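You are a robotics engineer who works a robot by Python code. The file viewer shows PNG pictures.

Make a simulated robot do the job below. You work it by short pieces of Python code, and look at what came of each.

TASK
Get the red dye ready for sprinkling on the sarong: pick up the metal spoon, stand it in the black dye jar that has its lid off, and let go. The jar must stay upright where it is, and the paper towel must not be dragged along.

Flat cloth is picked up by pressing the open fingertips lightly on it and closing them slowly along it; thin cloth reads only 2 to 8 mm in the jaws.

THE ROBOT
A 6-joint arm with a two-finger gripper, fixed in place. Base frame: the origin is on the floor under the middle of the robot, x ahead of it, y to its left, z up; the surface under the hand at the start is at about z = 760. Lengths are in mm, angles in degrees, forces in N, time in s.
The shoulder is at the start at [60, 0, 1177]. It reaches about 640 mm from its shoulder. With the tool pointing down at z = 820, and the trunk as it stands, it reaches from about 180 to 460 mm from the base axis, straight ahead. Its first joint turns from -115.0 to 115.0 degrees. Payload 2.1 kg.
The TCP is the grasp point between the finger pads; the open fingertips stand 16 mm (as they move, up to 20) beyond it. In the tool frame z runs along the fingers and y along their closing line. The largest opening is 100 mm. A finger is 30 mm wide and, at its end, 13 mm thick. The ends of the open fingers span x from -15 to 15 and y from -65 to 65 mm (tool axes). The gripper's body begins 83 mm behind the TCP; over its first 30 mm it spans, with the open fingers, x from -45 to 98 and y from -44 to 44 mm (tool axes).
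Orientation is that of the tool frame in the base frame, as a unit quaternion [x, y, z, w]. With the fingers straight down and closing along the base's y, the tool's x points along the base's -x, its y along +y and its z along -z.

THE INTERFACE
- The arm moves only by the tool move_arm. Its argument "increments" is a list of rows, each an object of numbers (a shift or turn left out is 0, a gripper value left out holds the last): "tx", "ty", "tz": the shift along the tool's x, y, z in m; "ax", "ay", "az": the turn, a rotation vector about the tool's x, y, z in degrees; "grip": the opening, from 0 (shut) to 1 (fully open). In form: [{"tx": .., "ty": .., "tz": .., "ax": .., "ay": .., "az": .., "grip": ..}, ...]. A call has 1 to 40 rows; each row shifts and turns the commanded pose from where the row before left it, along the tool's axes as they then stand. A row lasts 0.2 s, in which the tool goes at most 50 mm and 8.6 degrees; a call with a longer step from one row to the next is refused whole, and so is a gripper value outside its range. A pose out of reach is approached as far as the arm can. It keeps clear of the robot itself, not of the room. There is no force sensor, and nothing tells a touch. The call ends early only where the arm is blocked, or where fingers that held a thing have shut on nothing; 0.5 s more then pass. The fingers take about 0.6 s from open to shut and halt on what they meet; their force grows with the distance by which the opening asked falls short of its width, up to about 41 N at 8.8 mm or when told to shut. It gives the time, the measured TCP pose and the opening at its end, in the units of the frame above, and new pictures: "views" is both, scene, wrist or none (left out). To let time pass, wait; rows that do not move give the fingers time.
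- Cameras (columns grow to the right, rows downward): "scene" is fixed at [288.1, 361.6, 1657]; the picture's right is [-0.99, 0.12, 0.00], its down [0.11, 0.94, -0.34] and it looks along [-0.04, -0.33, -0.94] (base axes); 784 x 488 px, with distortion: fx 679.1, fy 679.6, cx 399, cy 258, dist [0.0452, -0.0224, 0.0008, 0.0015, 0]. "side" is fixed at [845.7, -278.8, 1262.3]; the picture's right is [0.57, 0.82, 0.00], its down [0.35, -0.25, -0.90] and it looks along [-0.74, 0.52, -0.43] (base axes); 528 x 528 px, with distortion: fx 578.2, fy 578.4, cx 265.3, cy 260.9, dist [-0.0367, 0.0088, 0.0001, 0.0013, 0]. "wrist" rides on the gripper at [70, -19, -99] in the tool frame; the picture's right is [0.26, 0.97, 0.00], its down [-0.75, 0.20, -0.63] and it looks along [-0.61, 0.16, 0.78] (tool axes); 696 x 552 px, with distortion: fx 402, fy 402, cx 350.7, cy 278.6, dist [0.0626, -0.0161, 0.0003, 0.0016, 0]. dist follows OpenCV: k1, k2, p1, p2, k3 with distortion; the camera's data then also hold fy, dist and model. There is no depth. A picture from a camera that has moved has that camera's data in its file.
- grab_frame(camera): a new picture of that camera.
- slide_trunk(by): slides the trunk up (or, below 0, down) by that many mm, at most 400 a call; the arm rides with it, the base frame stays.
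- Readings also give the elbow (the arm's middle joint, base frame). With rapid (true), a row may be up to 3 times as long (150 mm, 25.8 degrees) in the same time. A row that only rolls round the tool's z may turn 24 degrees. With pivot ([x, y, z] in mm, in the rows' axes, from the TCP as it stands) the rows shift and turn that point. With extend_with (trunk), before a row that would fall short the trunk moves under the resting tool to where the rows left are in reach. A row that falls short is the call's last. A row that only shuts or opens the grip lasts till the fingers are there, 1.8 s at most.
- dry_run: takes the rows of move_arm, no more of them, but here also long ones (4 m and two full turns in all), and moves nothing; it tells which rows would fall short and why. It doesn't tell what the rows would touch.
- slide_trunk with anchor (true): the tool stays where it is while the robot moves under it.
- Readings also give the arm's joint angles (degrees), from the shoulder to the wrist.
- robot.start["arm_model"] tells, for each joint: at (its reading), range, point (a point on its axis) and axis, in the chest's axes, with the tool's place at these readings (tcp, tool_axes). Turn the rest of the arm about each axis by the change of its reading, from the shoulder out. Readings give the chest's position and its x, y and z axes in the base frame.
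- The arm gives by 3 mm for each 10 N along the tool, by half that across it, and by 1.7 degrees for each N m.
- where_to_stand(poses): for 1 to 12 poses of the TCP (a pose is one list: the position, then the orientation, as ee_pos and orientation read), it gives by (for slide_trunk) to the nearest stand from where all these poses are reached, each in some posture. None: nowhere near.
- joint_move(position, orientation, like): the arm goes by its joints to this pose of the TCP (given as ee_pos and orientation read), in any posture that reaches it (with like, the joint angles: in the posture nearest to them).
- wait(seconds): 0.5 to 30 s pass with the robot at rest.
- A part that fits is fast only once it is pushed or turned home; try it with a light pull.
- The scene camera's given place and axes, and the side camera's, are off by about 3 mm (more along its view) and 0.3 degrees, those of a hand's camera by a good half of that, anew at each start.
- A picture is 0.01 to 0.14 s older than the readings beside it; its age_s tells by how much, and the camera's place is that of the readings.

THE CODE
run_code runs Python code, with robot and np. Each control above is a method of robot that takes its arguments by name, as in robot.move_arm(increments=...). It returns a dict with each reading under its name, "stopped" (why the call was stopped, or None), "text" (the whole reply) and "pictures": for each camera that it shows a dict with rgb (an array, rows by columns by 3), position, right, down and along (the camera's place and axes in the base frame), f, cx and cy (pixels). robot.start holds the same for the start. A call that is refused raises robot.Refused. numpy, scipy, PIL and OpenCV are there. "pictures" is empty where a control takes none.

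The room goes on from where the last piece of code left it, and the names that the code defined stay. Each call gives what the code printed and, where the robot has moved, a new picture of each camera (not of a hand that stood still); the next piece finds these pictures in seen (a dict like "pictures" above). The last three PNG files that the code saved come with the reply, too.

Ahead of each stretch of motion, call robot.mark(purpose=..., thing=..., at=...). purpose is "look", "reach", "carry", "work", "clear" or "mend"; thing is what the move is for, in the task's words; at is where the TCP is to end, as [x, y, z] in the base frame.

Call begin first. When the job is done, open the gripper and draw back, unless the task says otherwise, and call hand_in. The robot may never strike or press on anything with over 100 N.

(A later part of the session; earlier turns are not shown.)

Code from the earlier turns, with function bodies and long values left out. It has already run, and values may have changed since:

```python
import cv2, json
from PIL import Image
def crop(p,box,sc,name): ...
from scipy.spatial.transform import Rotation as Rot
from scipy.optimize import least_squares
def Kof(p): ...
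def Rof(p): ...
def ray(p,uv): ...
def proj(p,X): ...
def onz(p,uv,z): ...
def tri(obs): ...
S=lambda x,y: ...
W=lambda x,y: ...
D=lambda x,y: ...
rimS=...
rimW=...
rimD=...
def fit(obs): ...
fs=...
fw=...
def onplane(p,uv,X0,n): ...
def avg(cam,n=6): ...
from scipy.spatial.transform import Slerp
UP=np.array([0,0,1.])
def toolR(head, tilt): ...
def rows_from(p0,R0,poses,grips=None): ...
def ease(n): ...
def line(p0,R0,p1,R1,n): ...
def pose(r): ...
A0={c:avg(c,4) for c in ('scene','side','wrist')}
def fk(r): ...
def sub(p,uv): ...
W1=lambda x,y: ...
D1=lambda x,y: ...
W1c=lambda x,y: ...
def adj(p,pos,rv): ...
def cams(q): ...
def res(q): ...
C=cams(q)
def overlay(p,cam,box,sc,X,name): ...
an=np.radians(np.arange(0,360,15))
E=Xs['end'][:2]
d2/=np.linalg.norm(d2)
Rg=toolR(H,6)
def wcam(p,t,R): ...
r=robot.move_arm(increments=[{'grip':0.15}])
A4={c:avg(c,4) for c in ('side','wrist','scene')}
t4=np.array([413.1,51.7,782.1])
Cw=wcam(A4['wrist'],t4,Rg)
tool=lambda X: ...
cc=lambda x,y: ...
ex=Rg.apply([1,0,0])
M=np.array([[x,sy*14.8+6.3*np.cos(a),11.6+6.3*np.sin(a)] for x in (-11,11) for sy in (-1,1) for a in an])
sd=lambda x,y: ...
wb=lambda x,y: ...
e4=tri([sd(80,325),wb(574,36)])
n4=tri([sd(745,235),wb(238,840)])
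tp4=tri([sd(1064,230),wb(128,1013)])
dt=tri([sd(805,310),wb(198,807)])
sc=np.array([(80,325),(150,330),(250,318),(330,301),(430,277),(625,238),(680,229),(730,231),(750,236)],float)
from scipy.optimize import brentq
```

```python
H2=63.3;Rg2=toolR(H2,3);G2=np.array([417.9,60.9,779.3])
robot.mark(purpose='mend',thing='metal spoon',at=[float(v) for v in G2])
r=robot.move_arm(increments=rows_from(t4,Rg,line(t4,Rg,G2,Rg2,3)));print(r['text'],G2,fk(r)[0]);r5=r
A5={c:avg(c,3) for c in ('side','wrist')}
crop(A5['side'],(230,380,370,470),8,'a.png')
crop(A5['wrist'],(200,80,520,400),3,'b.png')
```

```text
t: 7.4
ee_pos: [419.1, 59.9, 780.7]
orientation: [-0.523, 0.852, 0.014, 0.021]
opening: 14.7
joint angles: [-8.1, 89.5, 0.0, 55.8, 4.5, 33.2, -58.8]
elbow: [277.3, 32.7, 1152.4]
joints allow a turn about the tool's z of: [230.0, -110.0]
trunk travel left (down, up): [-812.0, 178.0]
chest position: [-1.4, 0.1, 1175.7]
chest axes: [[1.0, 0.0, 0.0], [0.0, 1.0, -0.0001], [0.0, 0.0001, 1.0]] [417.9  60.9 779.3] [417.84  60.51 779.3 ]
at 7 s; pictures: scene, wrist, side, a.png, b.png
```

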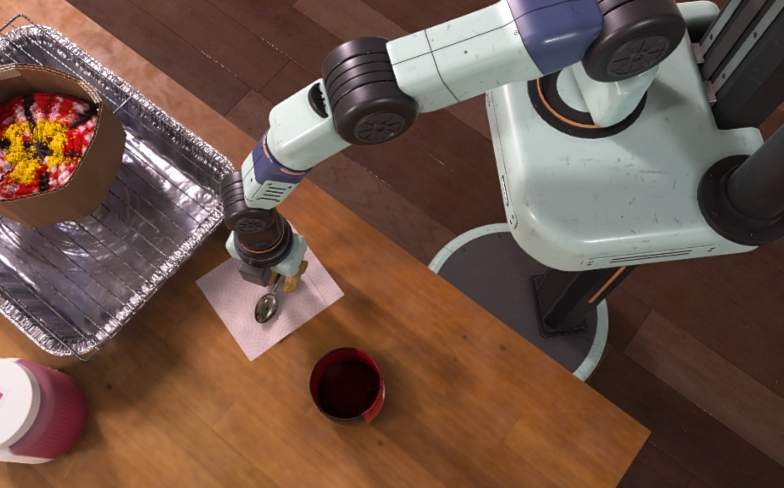

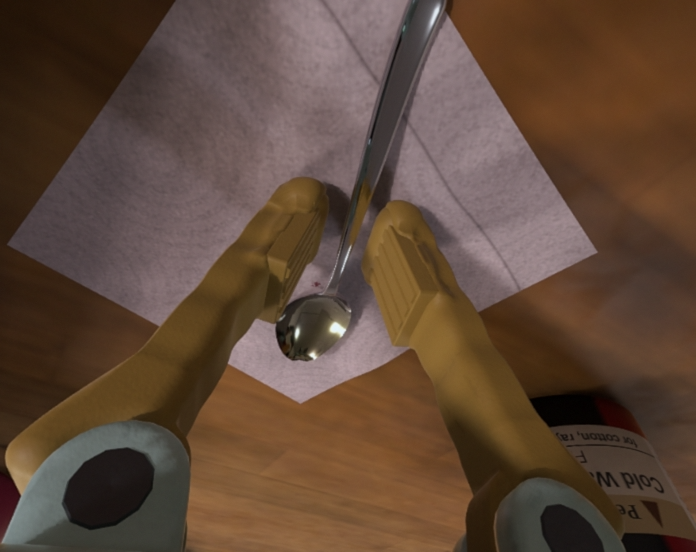

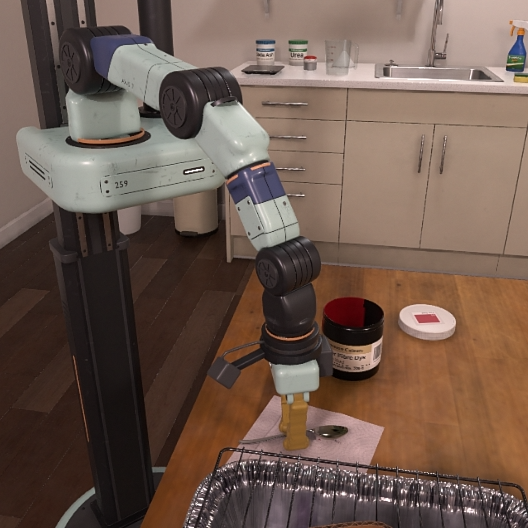

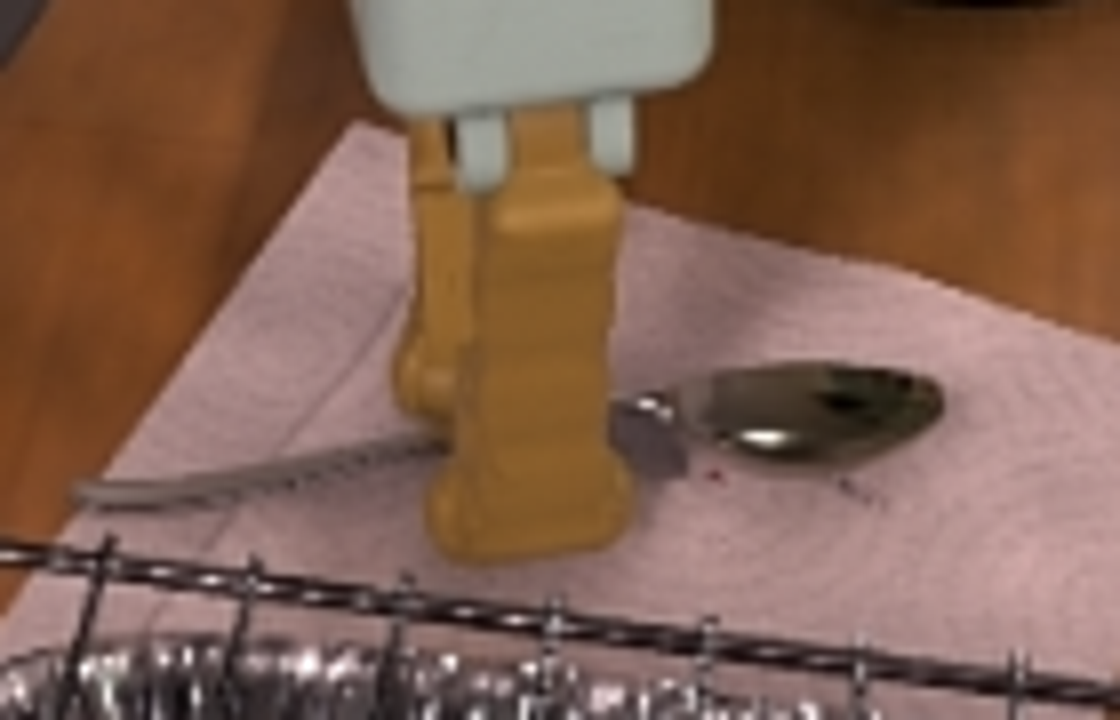

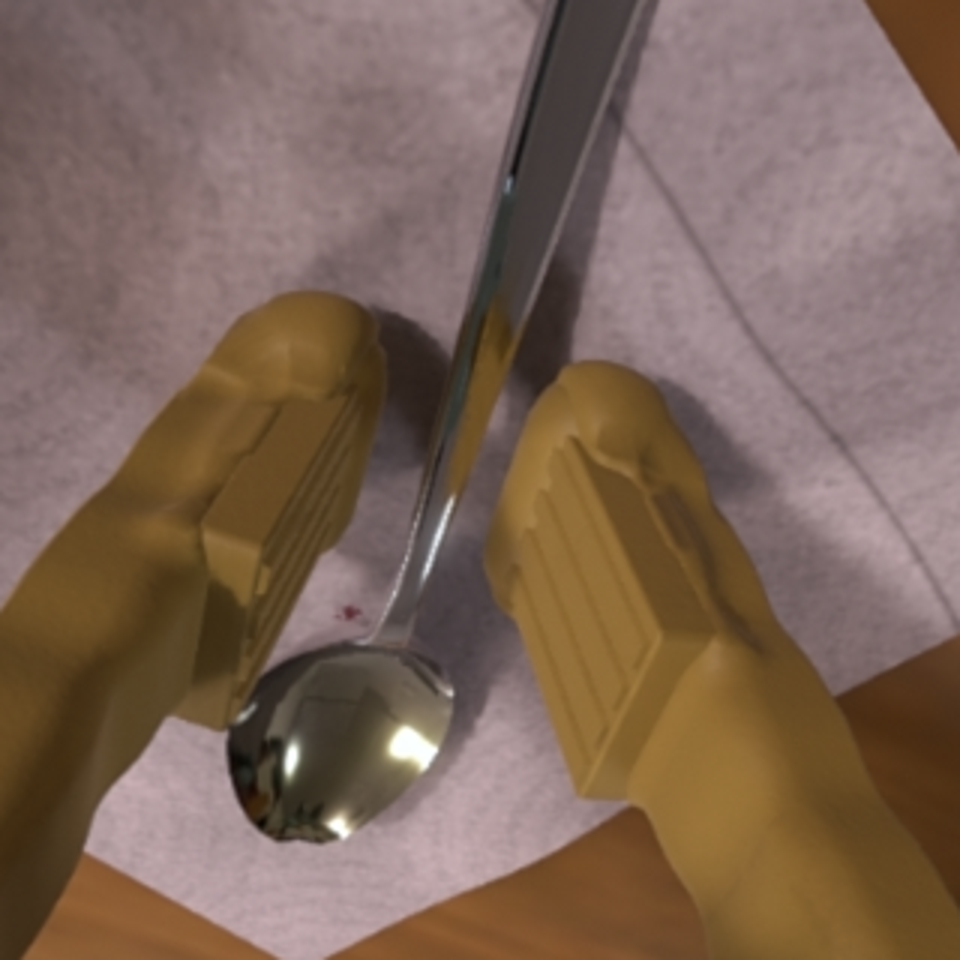

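```python
r=robot.move_arm(increments=[{'grip':0.01}]);print(r['text'],fk(r)[0]);r6=r
A6={c:avg(c,3) for c in ('side','wrist')}
crop(A6['side'],(230,380,370,470),8,'a.png')
crop(A6['wrist'],(200,80,520,400),3,'b.png')
```

```text
t: 8.4
ee_pos: [419.0, 60.2, 780.2]
orientation: [-0.523, 0.852, 0.014, 0.021]
opening: 5.6
joint angles: [-8.1, 89.6, 0.0, 55.7, 4.5, 33.2, -58.8]
elbow: [274.8, 29.0, 1147.6]
joints allow a turn about the tool's z of: [230.0, -110.0]
trunk travel left (down, up): [-812.0, 178.0]
chest position: [-1.3, 0.2, 1175.7]
chest axes: [[1.0, 0.0, -0.0001], [0.0, 1.0, -0.0002], [0.0001, 0.0002, 1.0]] [417.85  60.56 778.87]
at 8 s; pictures: scene, wrist, side, a.png, b.png
```

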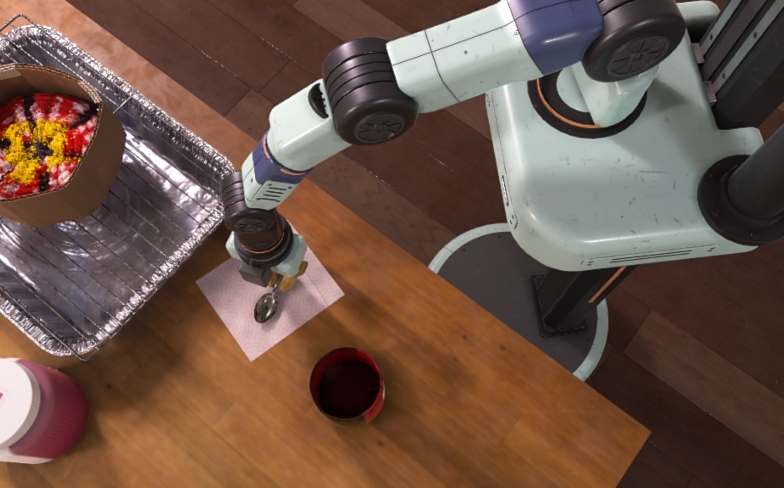

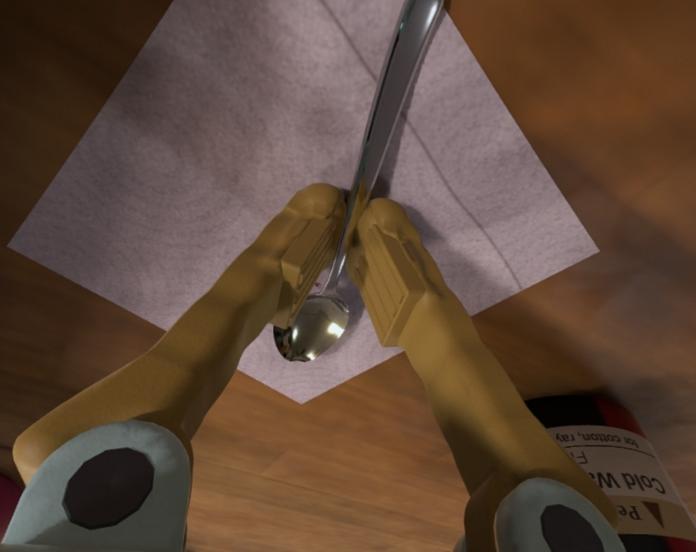

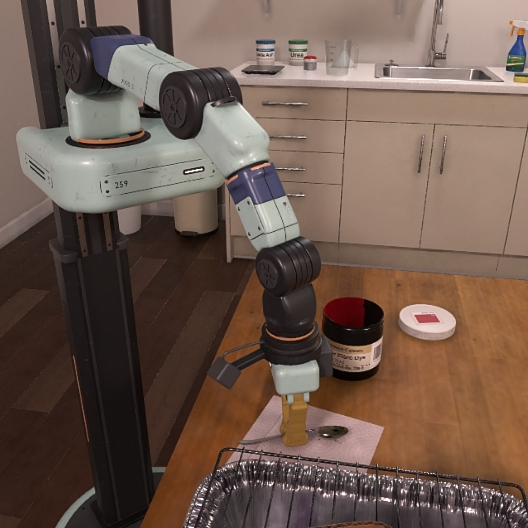

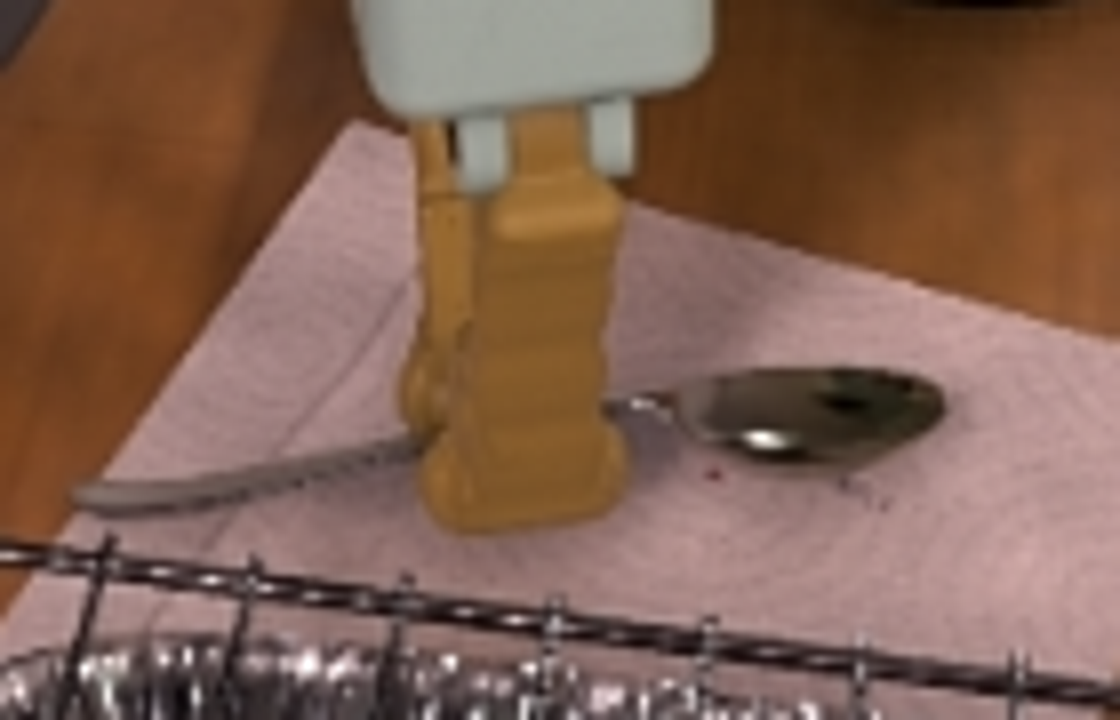

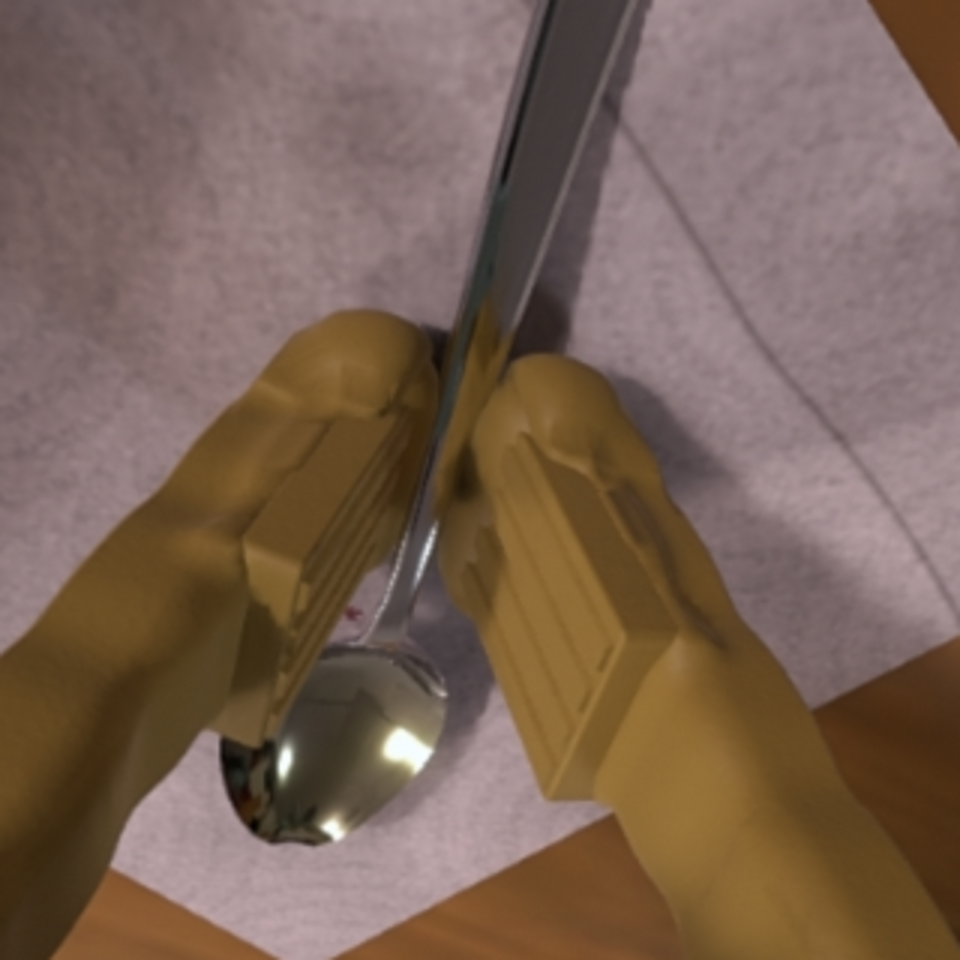

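```python
robot.mark(purpose='carry',thing='metal spoon',at=[350.,219.,838.])
L=G2+UP*35
r=robot.move_arm(increments=rows_from(G2,Rg2,line(G2,Rg2,L,Rg2,5)));print(r['text'],L,fk(r)[0]);r7=r
A7={c:avg(c,3) for c in ('side','wrist','scene')}
crop(A7['side'],(230,370,370,460),8,'a.png')
crop(A7['wrist'],(200,80,520,400),3,'b.png')
crop(A7['scene'],(240,230,330,335),9,'c.png')
```

```text
t: 9.7
ee_pos: [420.3, 60.4, 815.6]
orientation: [-0.523, 0.852, 0.014, 0.021]
opening: 5.6
joint angles: [-8.1, 80.0, 0.0, 65.7, 4.6, 32.8, -58.9]
elbow: [278.9, 31.0, 1182.9]
joints allow a turn about the tool's z of: [230.0, -110.0]
trunk travel left (down, up): [-812.0, 178.0]
chest position: [-1.4, 0.3, 1175.7]
chest axes: [[1.0, 0.0, 0.0], [0.0, 1.0, -0.0002], [0.0, 0.0002, 1.0]] [417.9  60.9 814.3] [418.41  60.86 814.81]
at 10 s; pictures: scene, wrist, side, a.png, b.png, c.png
```

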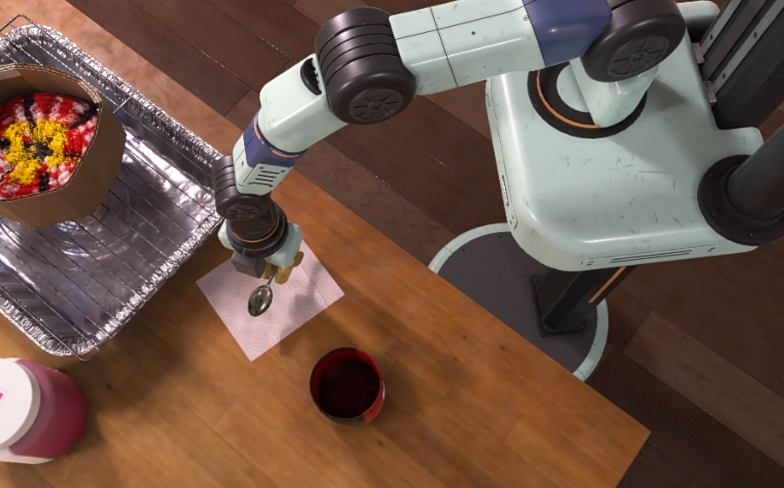

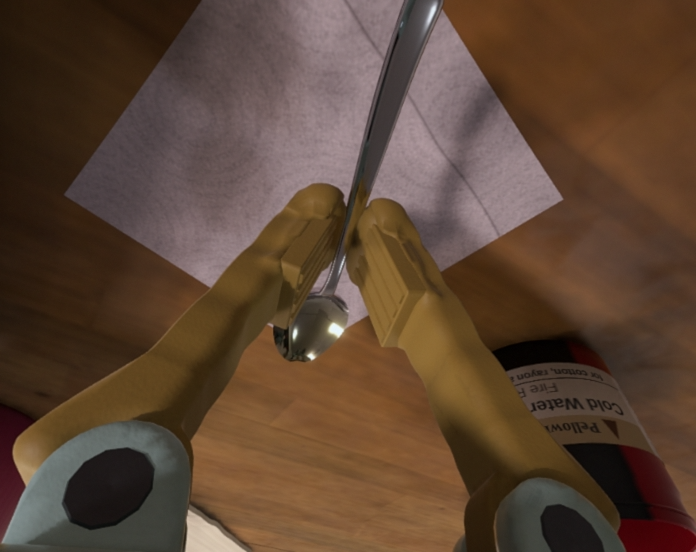

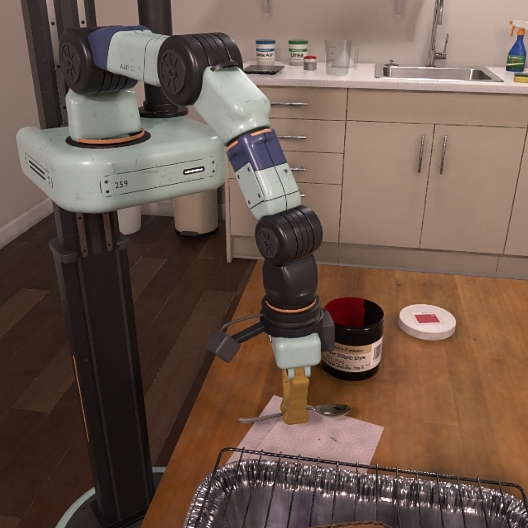

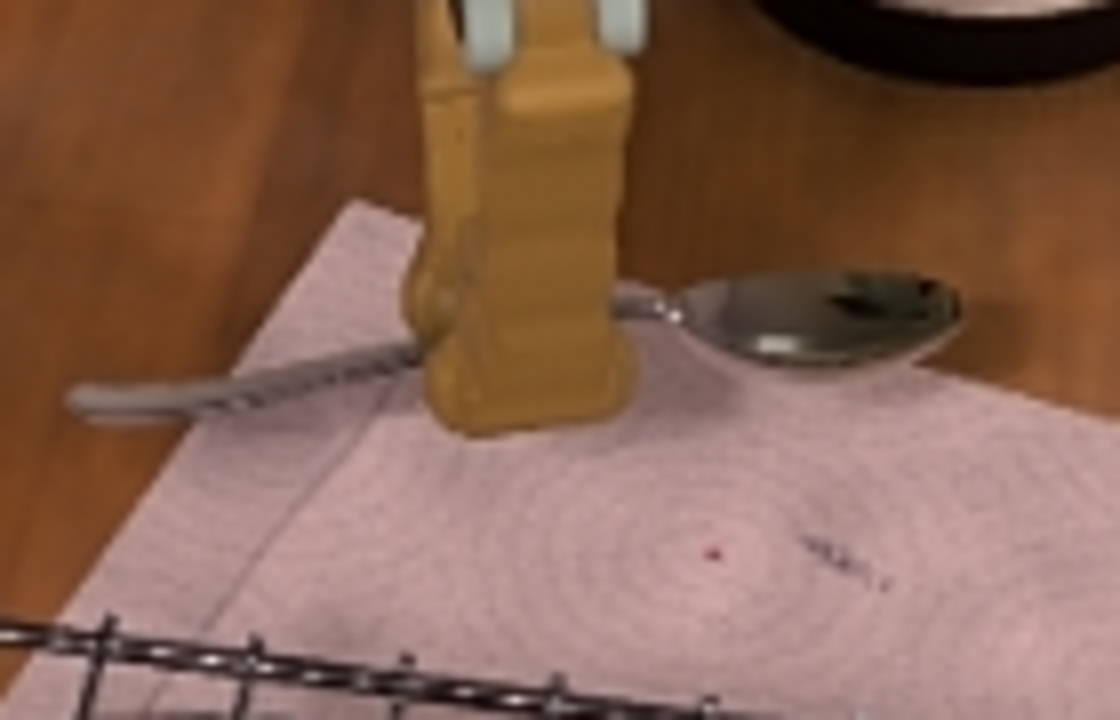

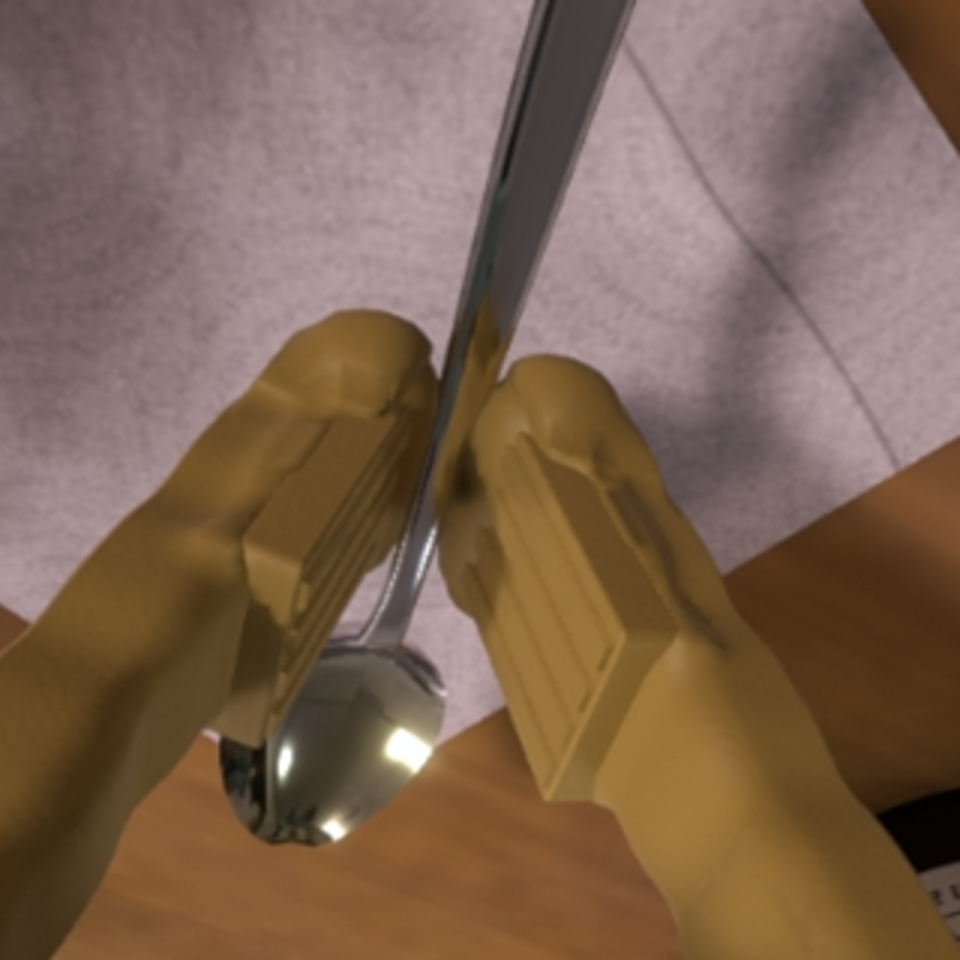

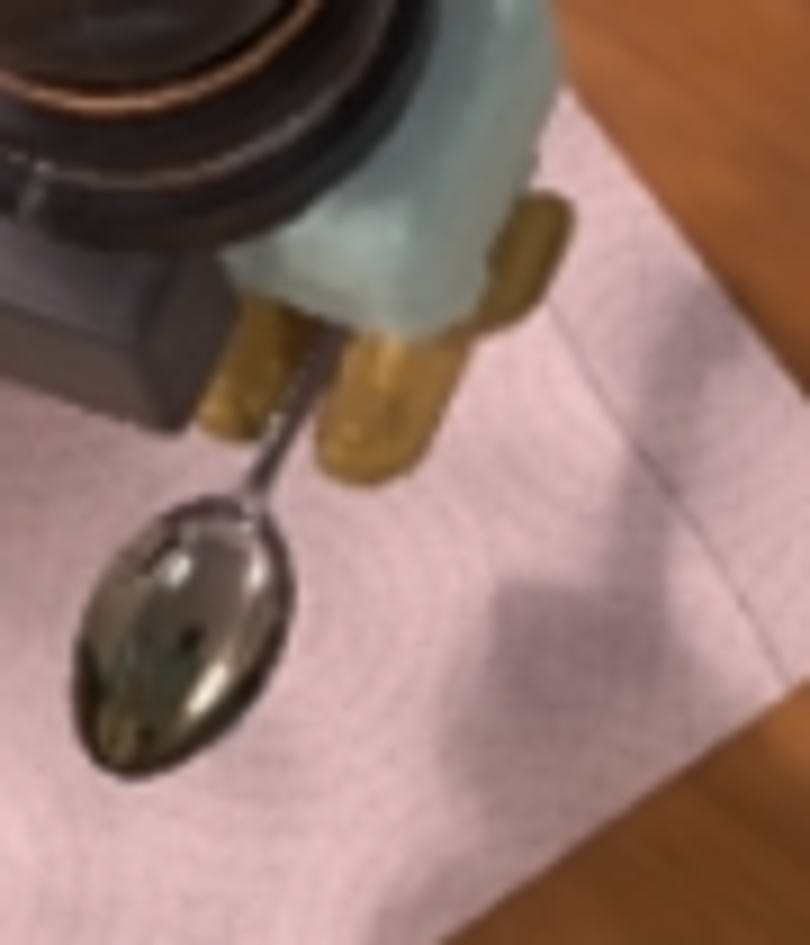

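```python
t7=np.array([418.2,60.8,814.5]);Cw=wcam(A7['wrist'],t7,Rg2);tool=lambda X:Rg2.inv().apply(X-t7);ex=Rg2.apply([1,0,0])
for uv in [(408,215),(419,233),(432,257),(449,293),(470,322),(492,352),(535,413),(590,474),(611,505)]:
    print(uv,tool(onplane(Cw,uv,t7+ex*9,ex)))
tp=tri([(C[1],(230+966/8-.5,370+305/8-.5)),(Cw,(200+285/3-.5,80+843/3-.5)),(C[0],(240+115/9-.5,230+775/9-.5))]);print(tp,tool(tp[0]))
nk=tri([(C[1],(230+675/8-.5,370+310/8-.5)),(Cw,(200+383/3-.5,80+643/3-.5)),(C[0],(240+248/9-.5,230+500/9-.5))]);print(nk,tool(nk[0]))
rim=[(C[0],uv) for _,uv in rimS]+[(C[2],uv) for _,uv in rimW]+[(C[1],uv) for _,uv in rimD]
jf=fit(rim);print(jf)
for nm,ob,c in (('scene',fs,C[0]),('wrist',fw,C[2])):
    for ri in (40,41,42):
        o=least_squares(lambda q:[np.linalg.norm(onz(c,uv,q[0])[:2]-jf[0][:2])-ri for _,uv in ob],[790]);print(nm,ri,o.x,o.fun)
im=A7['scene']['rgb'][340:430,300:390].astype(float); im=(np.clip(im/70,0,1)**.6*255).astype(np.uint8)
im2=A0['wrist']['rgb'][20:155,395:530].astype(float); im2=(np.clip(im2/60,0,1)**.6*255).astype(np.uint8)
a=cv2.resize(im,(810,810),interpolation=cv2.INTER_CUBIC);b=cv2.resize(im2,(810,810),interpolation=cv2.INTER_CUBIC)
ring=lambda r,z:np.c_[jf[0][0]+r*np.cos(an),jf[0][1]+r*np.sin(an),z+0*an]
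for z,col in ((764,(0,255,255)),(780,(0,255,0)),(jf[0][2],(255,255,255))):
    for u,v in proj(C[0],ring(41,z)):cv2.circle(a,(int((u+.5-300)*9),int((v+.5-340)*9)),2,col,-1)
    for u,v in proj(C[2],ring(41,z)):cv2.circle(b,(int((u+.5-395)*6),int((v+.5-20)*6)),2,col,-1)
Image.fromarray(np.hstack([a,b])).save('a.png')
```

```text
(408, 215) [ 9.   18.77 16.76]
(419, 233) [ 9.   21.22  6.85]
(432, 257) [ 9.   23.54 -4.99]
(449, 293) [  9.    25.7  -20.14]
(470, 322) [  9.    29.14 -29.81]
(492, 352) [  9.    32.29 -38.48]
(535, 413) [  9.    37.07 -53.  ]
(590, 474) [  9.    43.3  -63.96]
(611, 505) [  9.    44.57 -68.88]
(array([453.23, 119.69, 805.81]), [array([ 0., -0.]), array([ 1.1, -0.3]), array([-0.4, -0.1])]) [-67.8   -4.84  12.25]
(array([430.64,  81.79, 807.71]), [array([ 0.1, -0.3]), array([-2.7, -0.4]), array([0.7, 0.1])]) [-23.96  -1.68   8.05]
(array([338.49, 226.37, 847.07,  43.66]), np.float64(1.1192957202530642))
scene 40 [782.14] [-0.36  0.21  1.33 -0.68 -0.51 -0.2  -0.06]
scene 41 [776.24] [-0.66  0.22  1.54 -0.46 -0.44 -0.4  -0.66]
scene 42 [770.35] [-0.95  0.25  1.75 -0.23 -0.36 -0.58 -1.23]
wrist 40 [784.27] [-0.29 -2.59 -2.55 -2.18  1.48  2.54  2.57  1.13]
wrist 41 [781.15] [-0.98 -2.9  -2.49 -1.93  1.75  2.63  2.41  0.62]
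wrist 42 [778.02] [-1.64 -3.18 -2.42 -1.68  2.02  2.72  2.27  0.13]
at 10 s; pictures: a.png
```

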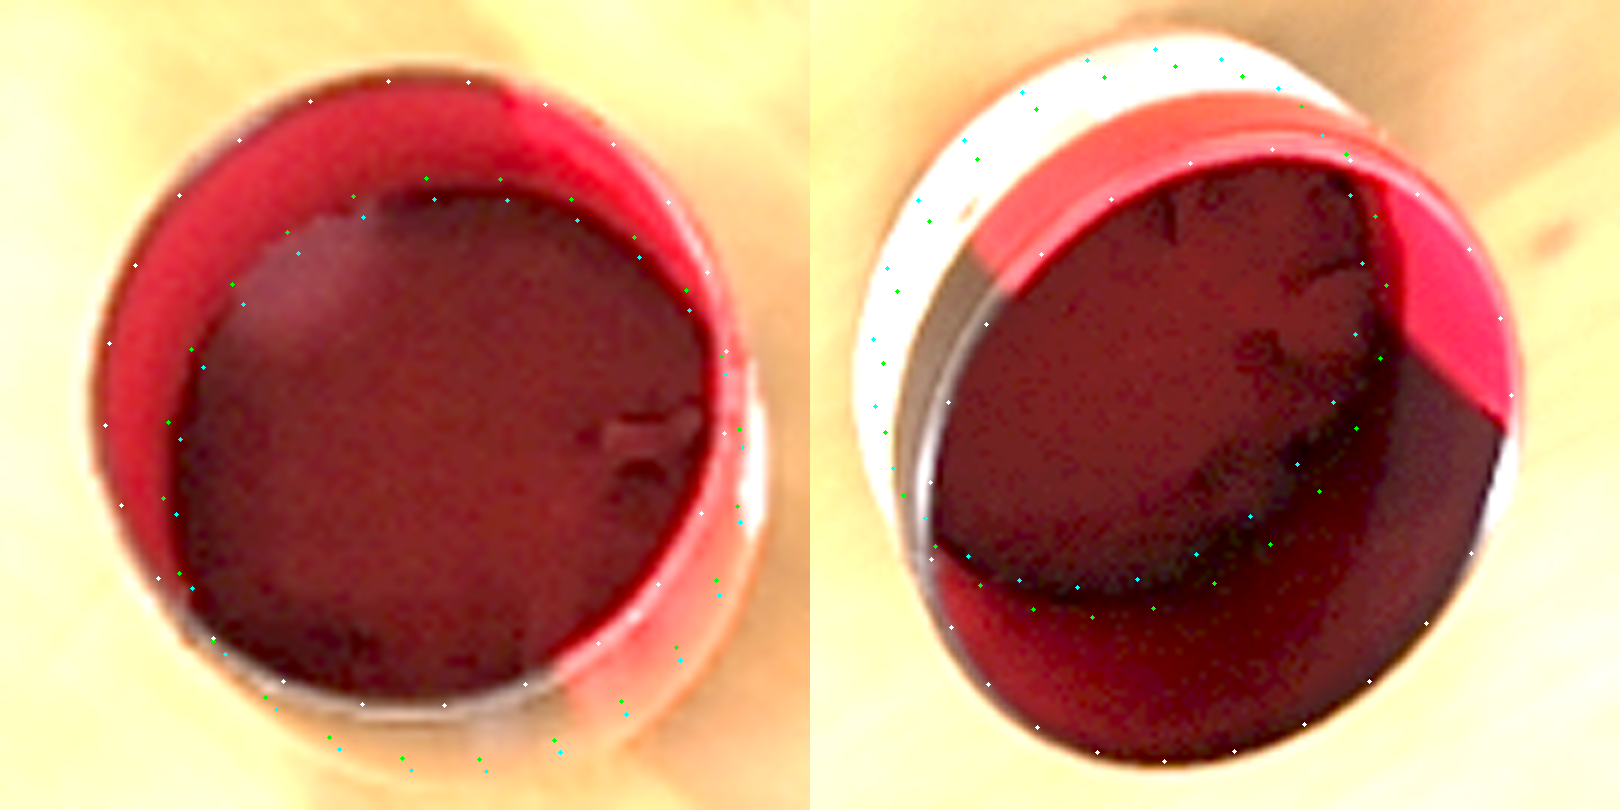

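```python
JC=jf[0][:2].copy();JZ=846.5
zz=np.arange(-70,11,2.);yo=np.interp(zz,[-69,-64,-53,-38,-30,-20,-5,7,11],[44.5,43,37,32,29,25.7,22.5,19.5,18])
def fingers(op):
    F=[]
    for z,y in zip(zz,yo):
        y=y+(op-5.6)/2*(z+75)/86
        for sy in(-1,1):
            for x,dy in((-11.5,3),(-9,0),(0,0),(9,0),(11.5,3)):F.append([x,sy*(y-dy),z])
    for sy in(-1,1):
        for sx in(-1,1):
            for a in an[::2]:
                for b in np.radians([0,30,60,90]):
                    F.append([sx*(9+6.3*np.sin(b)),sy*(op/2+7.7)+7*np.cos(b)*np.cos(a),10.3+7*np.cos(b)*np.sin(a)])
    return np.array(F)
sx_=np.array([-68,-46,-24,-14,-2,10,22,34,43,52,61,67.5]);sz_=np.array([12.3,10,8.5,7,7.4,8.3,9.8,11.5,13,13,12.4,11.3]);sy_=np.interp(sx_,[-68,-24,0,68],[-4.8,-1.5,0,1.5])
xx=np.arange(-24,68,2.)
handle=np.vstack([np.c_[xx,np.interp(xx,sx_,sy_)+k*np.interp(xx,[-24,0,55],[2,2.5,5]),np.interp(xx,sx_,sz_)+1.2] for k in(-1,1)])
bowl=np.array([[-46+22*rr*np.cos(a),-3+14*rr*np.sin(a),10.3-2*rr*np.cos(a)+9*(1-rr*rr)] for a in an for rr in(1,.8,.5,0)])
spoon=np.vstack([handle,bowl]);tipT=np.array([-67.8,-4.8,12.3])
def clear(X):
    r=np.linalg.norm(X[:,:2]-JC,axis=1);dr=np.abs(r-42.2)-1.7;dz=X[:,2]-JZ
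    return np.where(dz>0,np.hypot(np.maximum(dr,0),dz),40.5-r).min()
from scipy.optimize import minimize
def place(head,tilt,zt,op=12):
    R=toolR(head,-tilt);F=R.apply(fingers(op));Sp=R.apply(spoon);z=zt-Sp[:,2].min()
    f=lambda q:-min(clear(F+[*q,z]),clear(Sp+[*q,z])+1)
    dd=np.array([np.cos(np.radians(head)),np.sin(np.radians(head))])
    o=minimize(f,JC-12*dd,method='Nelder-Mead');p=np.r_[o.x,z]
    return p,R,clear(F+p),clear(Sp+p),((p+R.apply(tipT))[:2]-JC)@dd
for zt in (772,776,780,785):
    for tilt in (45,50,55,60,65,70,80):
        p,R,cf,cs_,a=place(150,tilt,zt);print(zt,tilt,p,round(cf,1),round(cs_,1),round(a,1))
```

```text
772 45 [343.13 223.7  828.78] -0.5 -1.5 33.9
772 50 [348.88 220.37 832.  ] 1.8 0.7 22.2
772 55 [351.4  218.92 834.76] 2.1 2.8 13.9
772 60 [353.07 220.23 837.04] 0.6 5.7 7.5
772 65 [353.74 217.57 838.83] 0.0 7.0 -0.1
772 70 [357.83 215.21 840.11] -3.9 5.0 -10.7
772 80 [371.38 207.39 841.1 ] -14.8 -8.6 -38.3
776 45 [343.84 223.28 832.78] 2.7 1.7 33.1
776 50 [348.52 220.58 836.  ] 4.7 3.7 22.6
776 55 [349.23 220.17 838.76] 4.3 7.3 16.4
776 60 [350.02 219.72 841.04] 3.6 10.0 9.9
776 65 [351.47 218.88 842.83] 2.5 11.3 2.5
776 70 [353.26 217.84 844.11] 1.1 11.4 -5.4
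776 80 [370.21 208.06 845.1 ] -13.5 -7.2 -37.0
780 45 [344.14 223.11 836.78] 5.7 4.7 32.7
780 50 [346.71 221.63 840.  ] 6.8 7.9 24.7
780 55 [347.   221.46 842.76] 6.6 11.9 19.0
780 60 [347.72 221.04 845.04] 6.1 14.5 12.6
780 65 [349.14 220.23 846.83] 5.3 15.7 5.2
780 70 [353.04 217.97 848.11] 4.5 13.4 -5.2
780 80 [360.01 213.95 849.1 ] -2.5 4.5 -25.2
785 45 [344.63 222.83 841.78] 9.0 8.0 32.2
785 50 [344.16 223.1  845.  ] 9.4 12.4 27.6
785 55 [344.39 222.97 847.76] 9.4 17.4 22.0
785 60 [345.34 222.42 850.04] 9.4 19.7 15.3
785 65 [347.71 221.05 851.83] 9.3 19.7 6.9
785 70 [351.12 219.08 853.11] 8.6 17.5 -3.0
785 80 [353.91 217.43 854.1 ] 3.6 11.5 -18.2
at 10 s; pictures: none, as the robot has not moved
```

```python
HJ,TJ=150,58
pj,Rj,cf,cs_,a=place(HJ,TJ,775);print(pj,cf,cs_,a)
def bez(Pts,u):
    Pts=np.array(Pts,float)
    while len(Pts)>1:Pts=Pts[:-1]*(1-u)+Pts[1:]*u
    return Pts[0]
pa=np.r_[pj[:2],893]
B=[t7,t7+[-5,10,130],np.r_[pj[:2]+[2,-4],995],pa]
sl=Slerp([0,1],Rot.concatenate([Rg2,Rj]))
n=22;us=ease(n)
ps=[(bez(B,u),sl(min(1,u/.96))) for u in us]
def clr_any(X):
    r=np.linalg.norm(X[:,:2]-JC,axis=1);return np.hypot(np.maximum(np.abs(r-42.2)-1.7,0),np.maximum(X[:,2]-JZ,0)).min()
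for p,R in ps:print(p,p+R.apply(tipT),round(clr_any(p+R.apply(np.vstack([spoon,fingers(5.6)]))),1))
rows=rows_from(t7,Rg2,ps)
print(max(np.linalg.norm([w['ax'],w['ay'],w['az']]) for w in rows),max(np.linalg.norm([w['tx'],w['ty'],w['tz']]) for w in rows))
print(robot.dry_run(increments=rows_from(t7,Rg2,ps+line(pa,Rj,pj-UP*5,Rj,4)))['text'])
```

```text
[350.23 219.6  839.19] 3.337225967937561 7.9490115676278155 11.939769647605058
[418.1   60.99 816.84] [452.62 120.13 807.76] 102.5
[417.76  61.71 823.45] [450.88 121.49 813.39] 100.7
[417.02  63.33 833.66] [447.91 123.99 821.98] 97.5
[415.69  66.3  846.63] [443.6  127.94 832.73] 92.3
[413.59  71.11 861.49] [437.84 133.59 844.8 ] 84.9
[410.56  78.08 877.31] [430.61 141.07 857.28] 76.1
[406.57  87.36 893.17] [422.   150.33 869.34] 67.5
[401.65  98.86 908.18] [412.2  161.11 880.17] 59.8
[395.93 112.25 921.55] [401.55 172.97 889.1 ] 54.5
[389.65 127.01 932.59] [390.44 185.33 895.58] 52.0
[383.09 142.45 940.75] [379.36 197.52 899.23] 52.0
[376.57 157.8  945.7 ] [368.77 208.86 899.84] 52.8
[370.41 172.31 947.29] [359.11 218.75 897.42] 53.2
[364.89 185.32 945.62] [350.73 226.71 892.17] 52.4
[360.22 196.31 941.03] [343.88 232.47 884.49] 49.3
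[356.52 205.   934.06] [338.63 235.97 874.97] 41.6
[353.82 211.34 925.49] [334.93 237.41 864.38] 33.4
[352.02 215.52 916.24] [332.59 237.2  853.6 ] 27.8
[350.98 217.94 907.35] [331.32 235.93 843.63] 25.5
[350.47 219.09 899.88] [330.78 236.   835.86] 24.1
[350.27 219.51 894.82] [330.59 236.41 830.81] 23.4
[350.23 219.6  893.  ] [330.55 236.5  828.98] 23.3
7.253207657894117 0.019768822613602938
every row is in reach
at 10 s; pictures: scene, wrist, side
```

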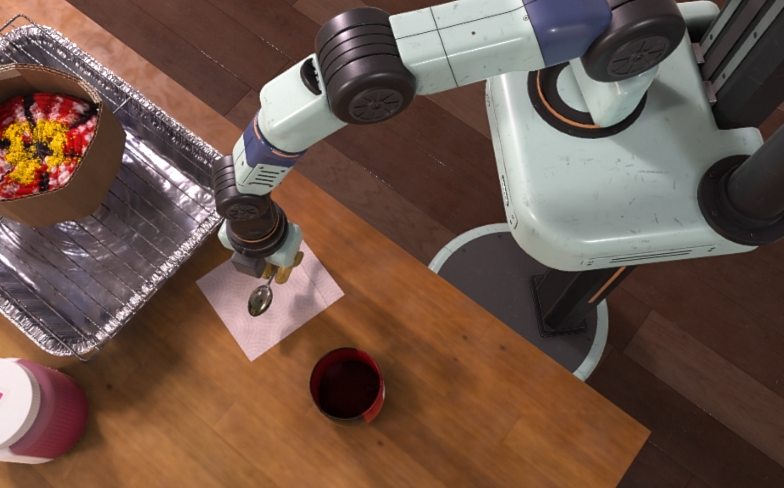

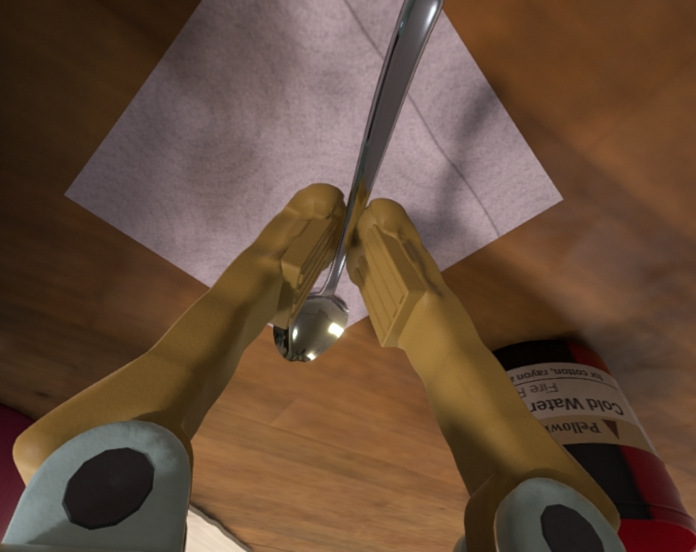

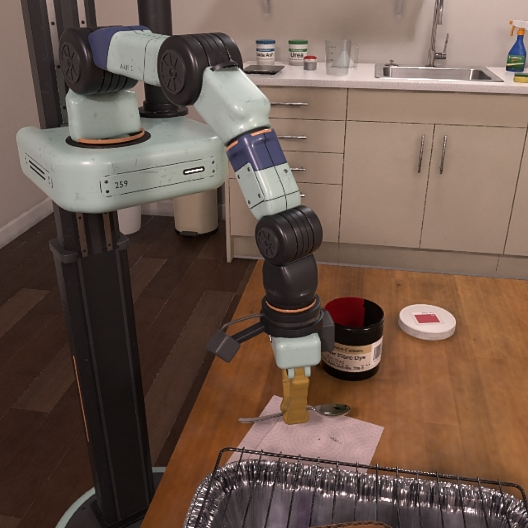

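```python
robot.mark(purpose='carry',thing='metal spoon',at=[float(v) for v in pj])
r=robot.move_arm(increments=rows);print(r['text'],pa,fk(r)[0],Rj.as_quat());r8=r
A8={c:avg(c,4) for c in ('side','wrist','scene')}
crop(A8['side'],(280,220,420,390),6,'a.png')
t8=fk(r)[0];Cw=wcam(A8['wrist'],t8,pose(r)[1])
pb=dict(A8['wrist']);pb['rgb']=((pb['rgb']/255.)**.5*255).astype(np.uint8)
overlay(pb,Cw,(160,140,520,460),3,np.vstack([ring(43.7,JZ),ring(41,772)]),'b.png')
crop(A8['scene'],(280,320,420,440),7,'c.png')
```

```text
t: 14.4
ee_pos: [352.4, 219.8, 894.8]
orientation: [0.845, -0.226, 0.468, 0.124]
opening: 5.6
joint angles: [-67.3, 82.2, 0.0, 70.6, -68.2, 64.9, -29.8]
elbow: [146.0, 203.4, 1179.3]
joints allow a turn about the tool's z of: [200.0, -140.0]
trunk travel left (down, up): [-812.0, 178.0]
chest position: [-1.4, 0.3, 1175.7]
chest axes: [[1.0, 0.0, 0.0], [0.0, 1.0, -0.0003], [0.0, 0.0003, 1.0]] [350.23 219.6  893.  ] [351.34 220.3  893.27] [ 0.84 -0.23  0.47  0.13]
at 14 s; pictures: scene, wrist, side, a.png, b.png, c.png
```

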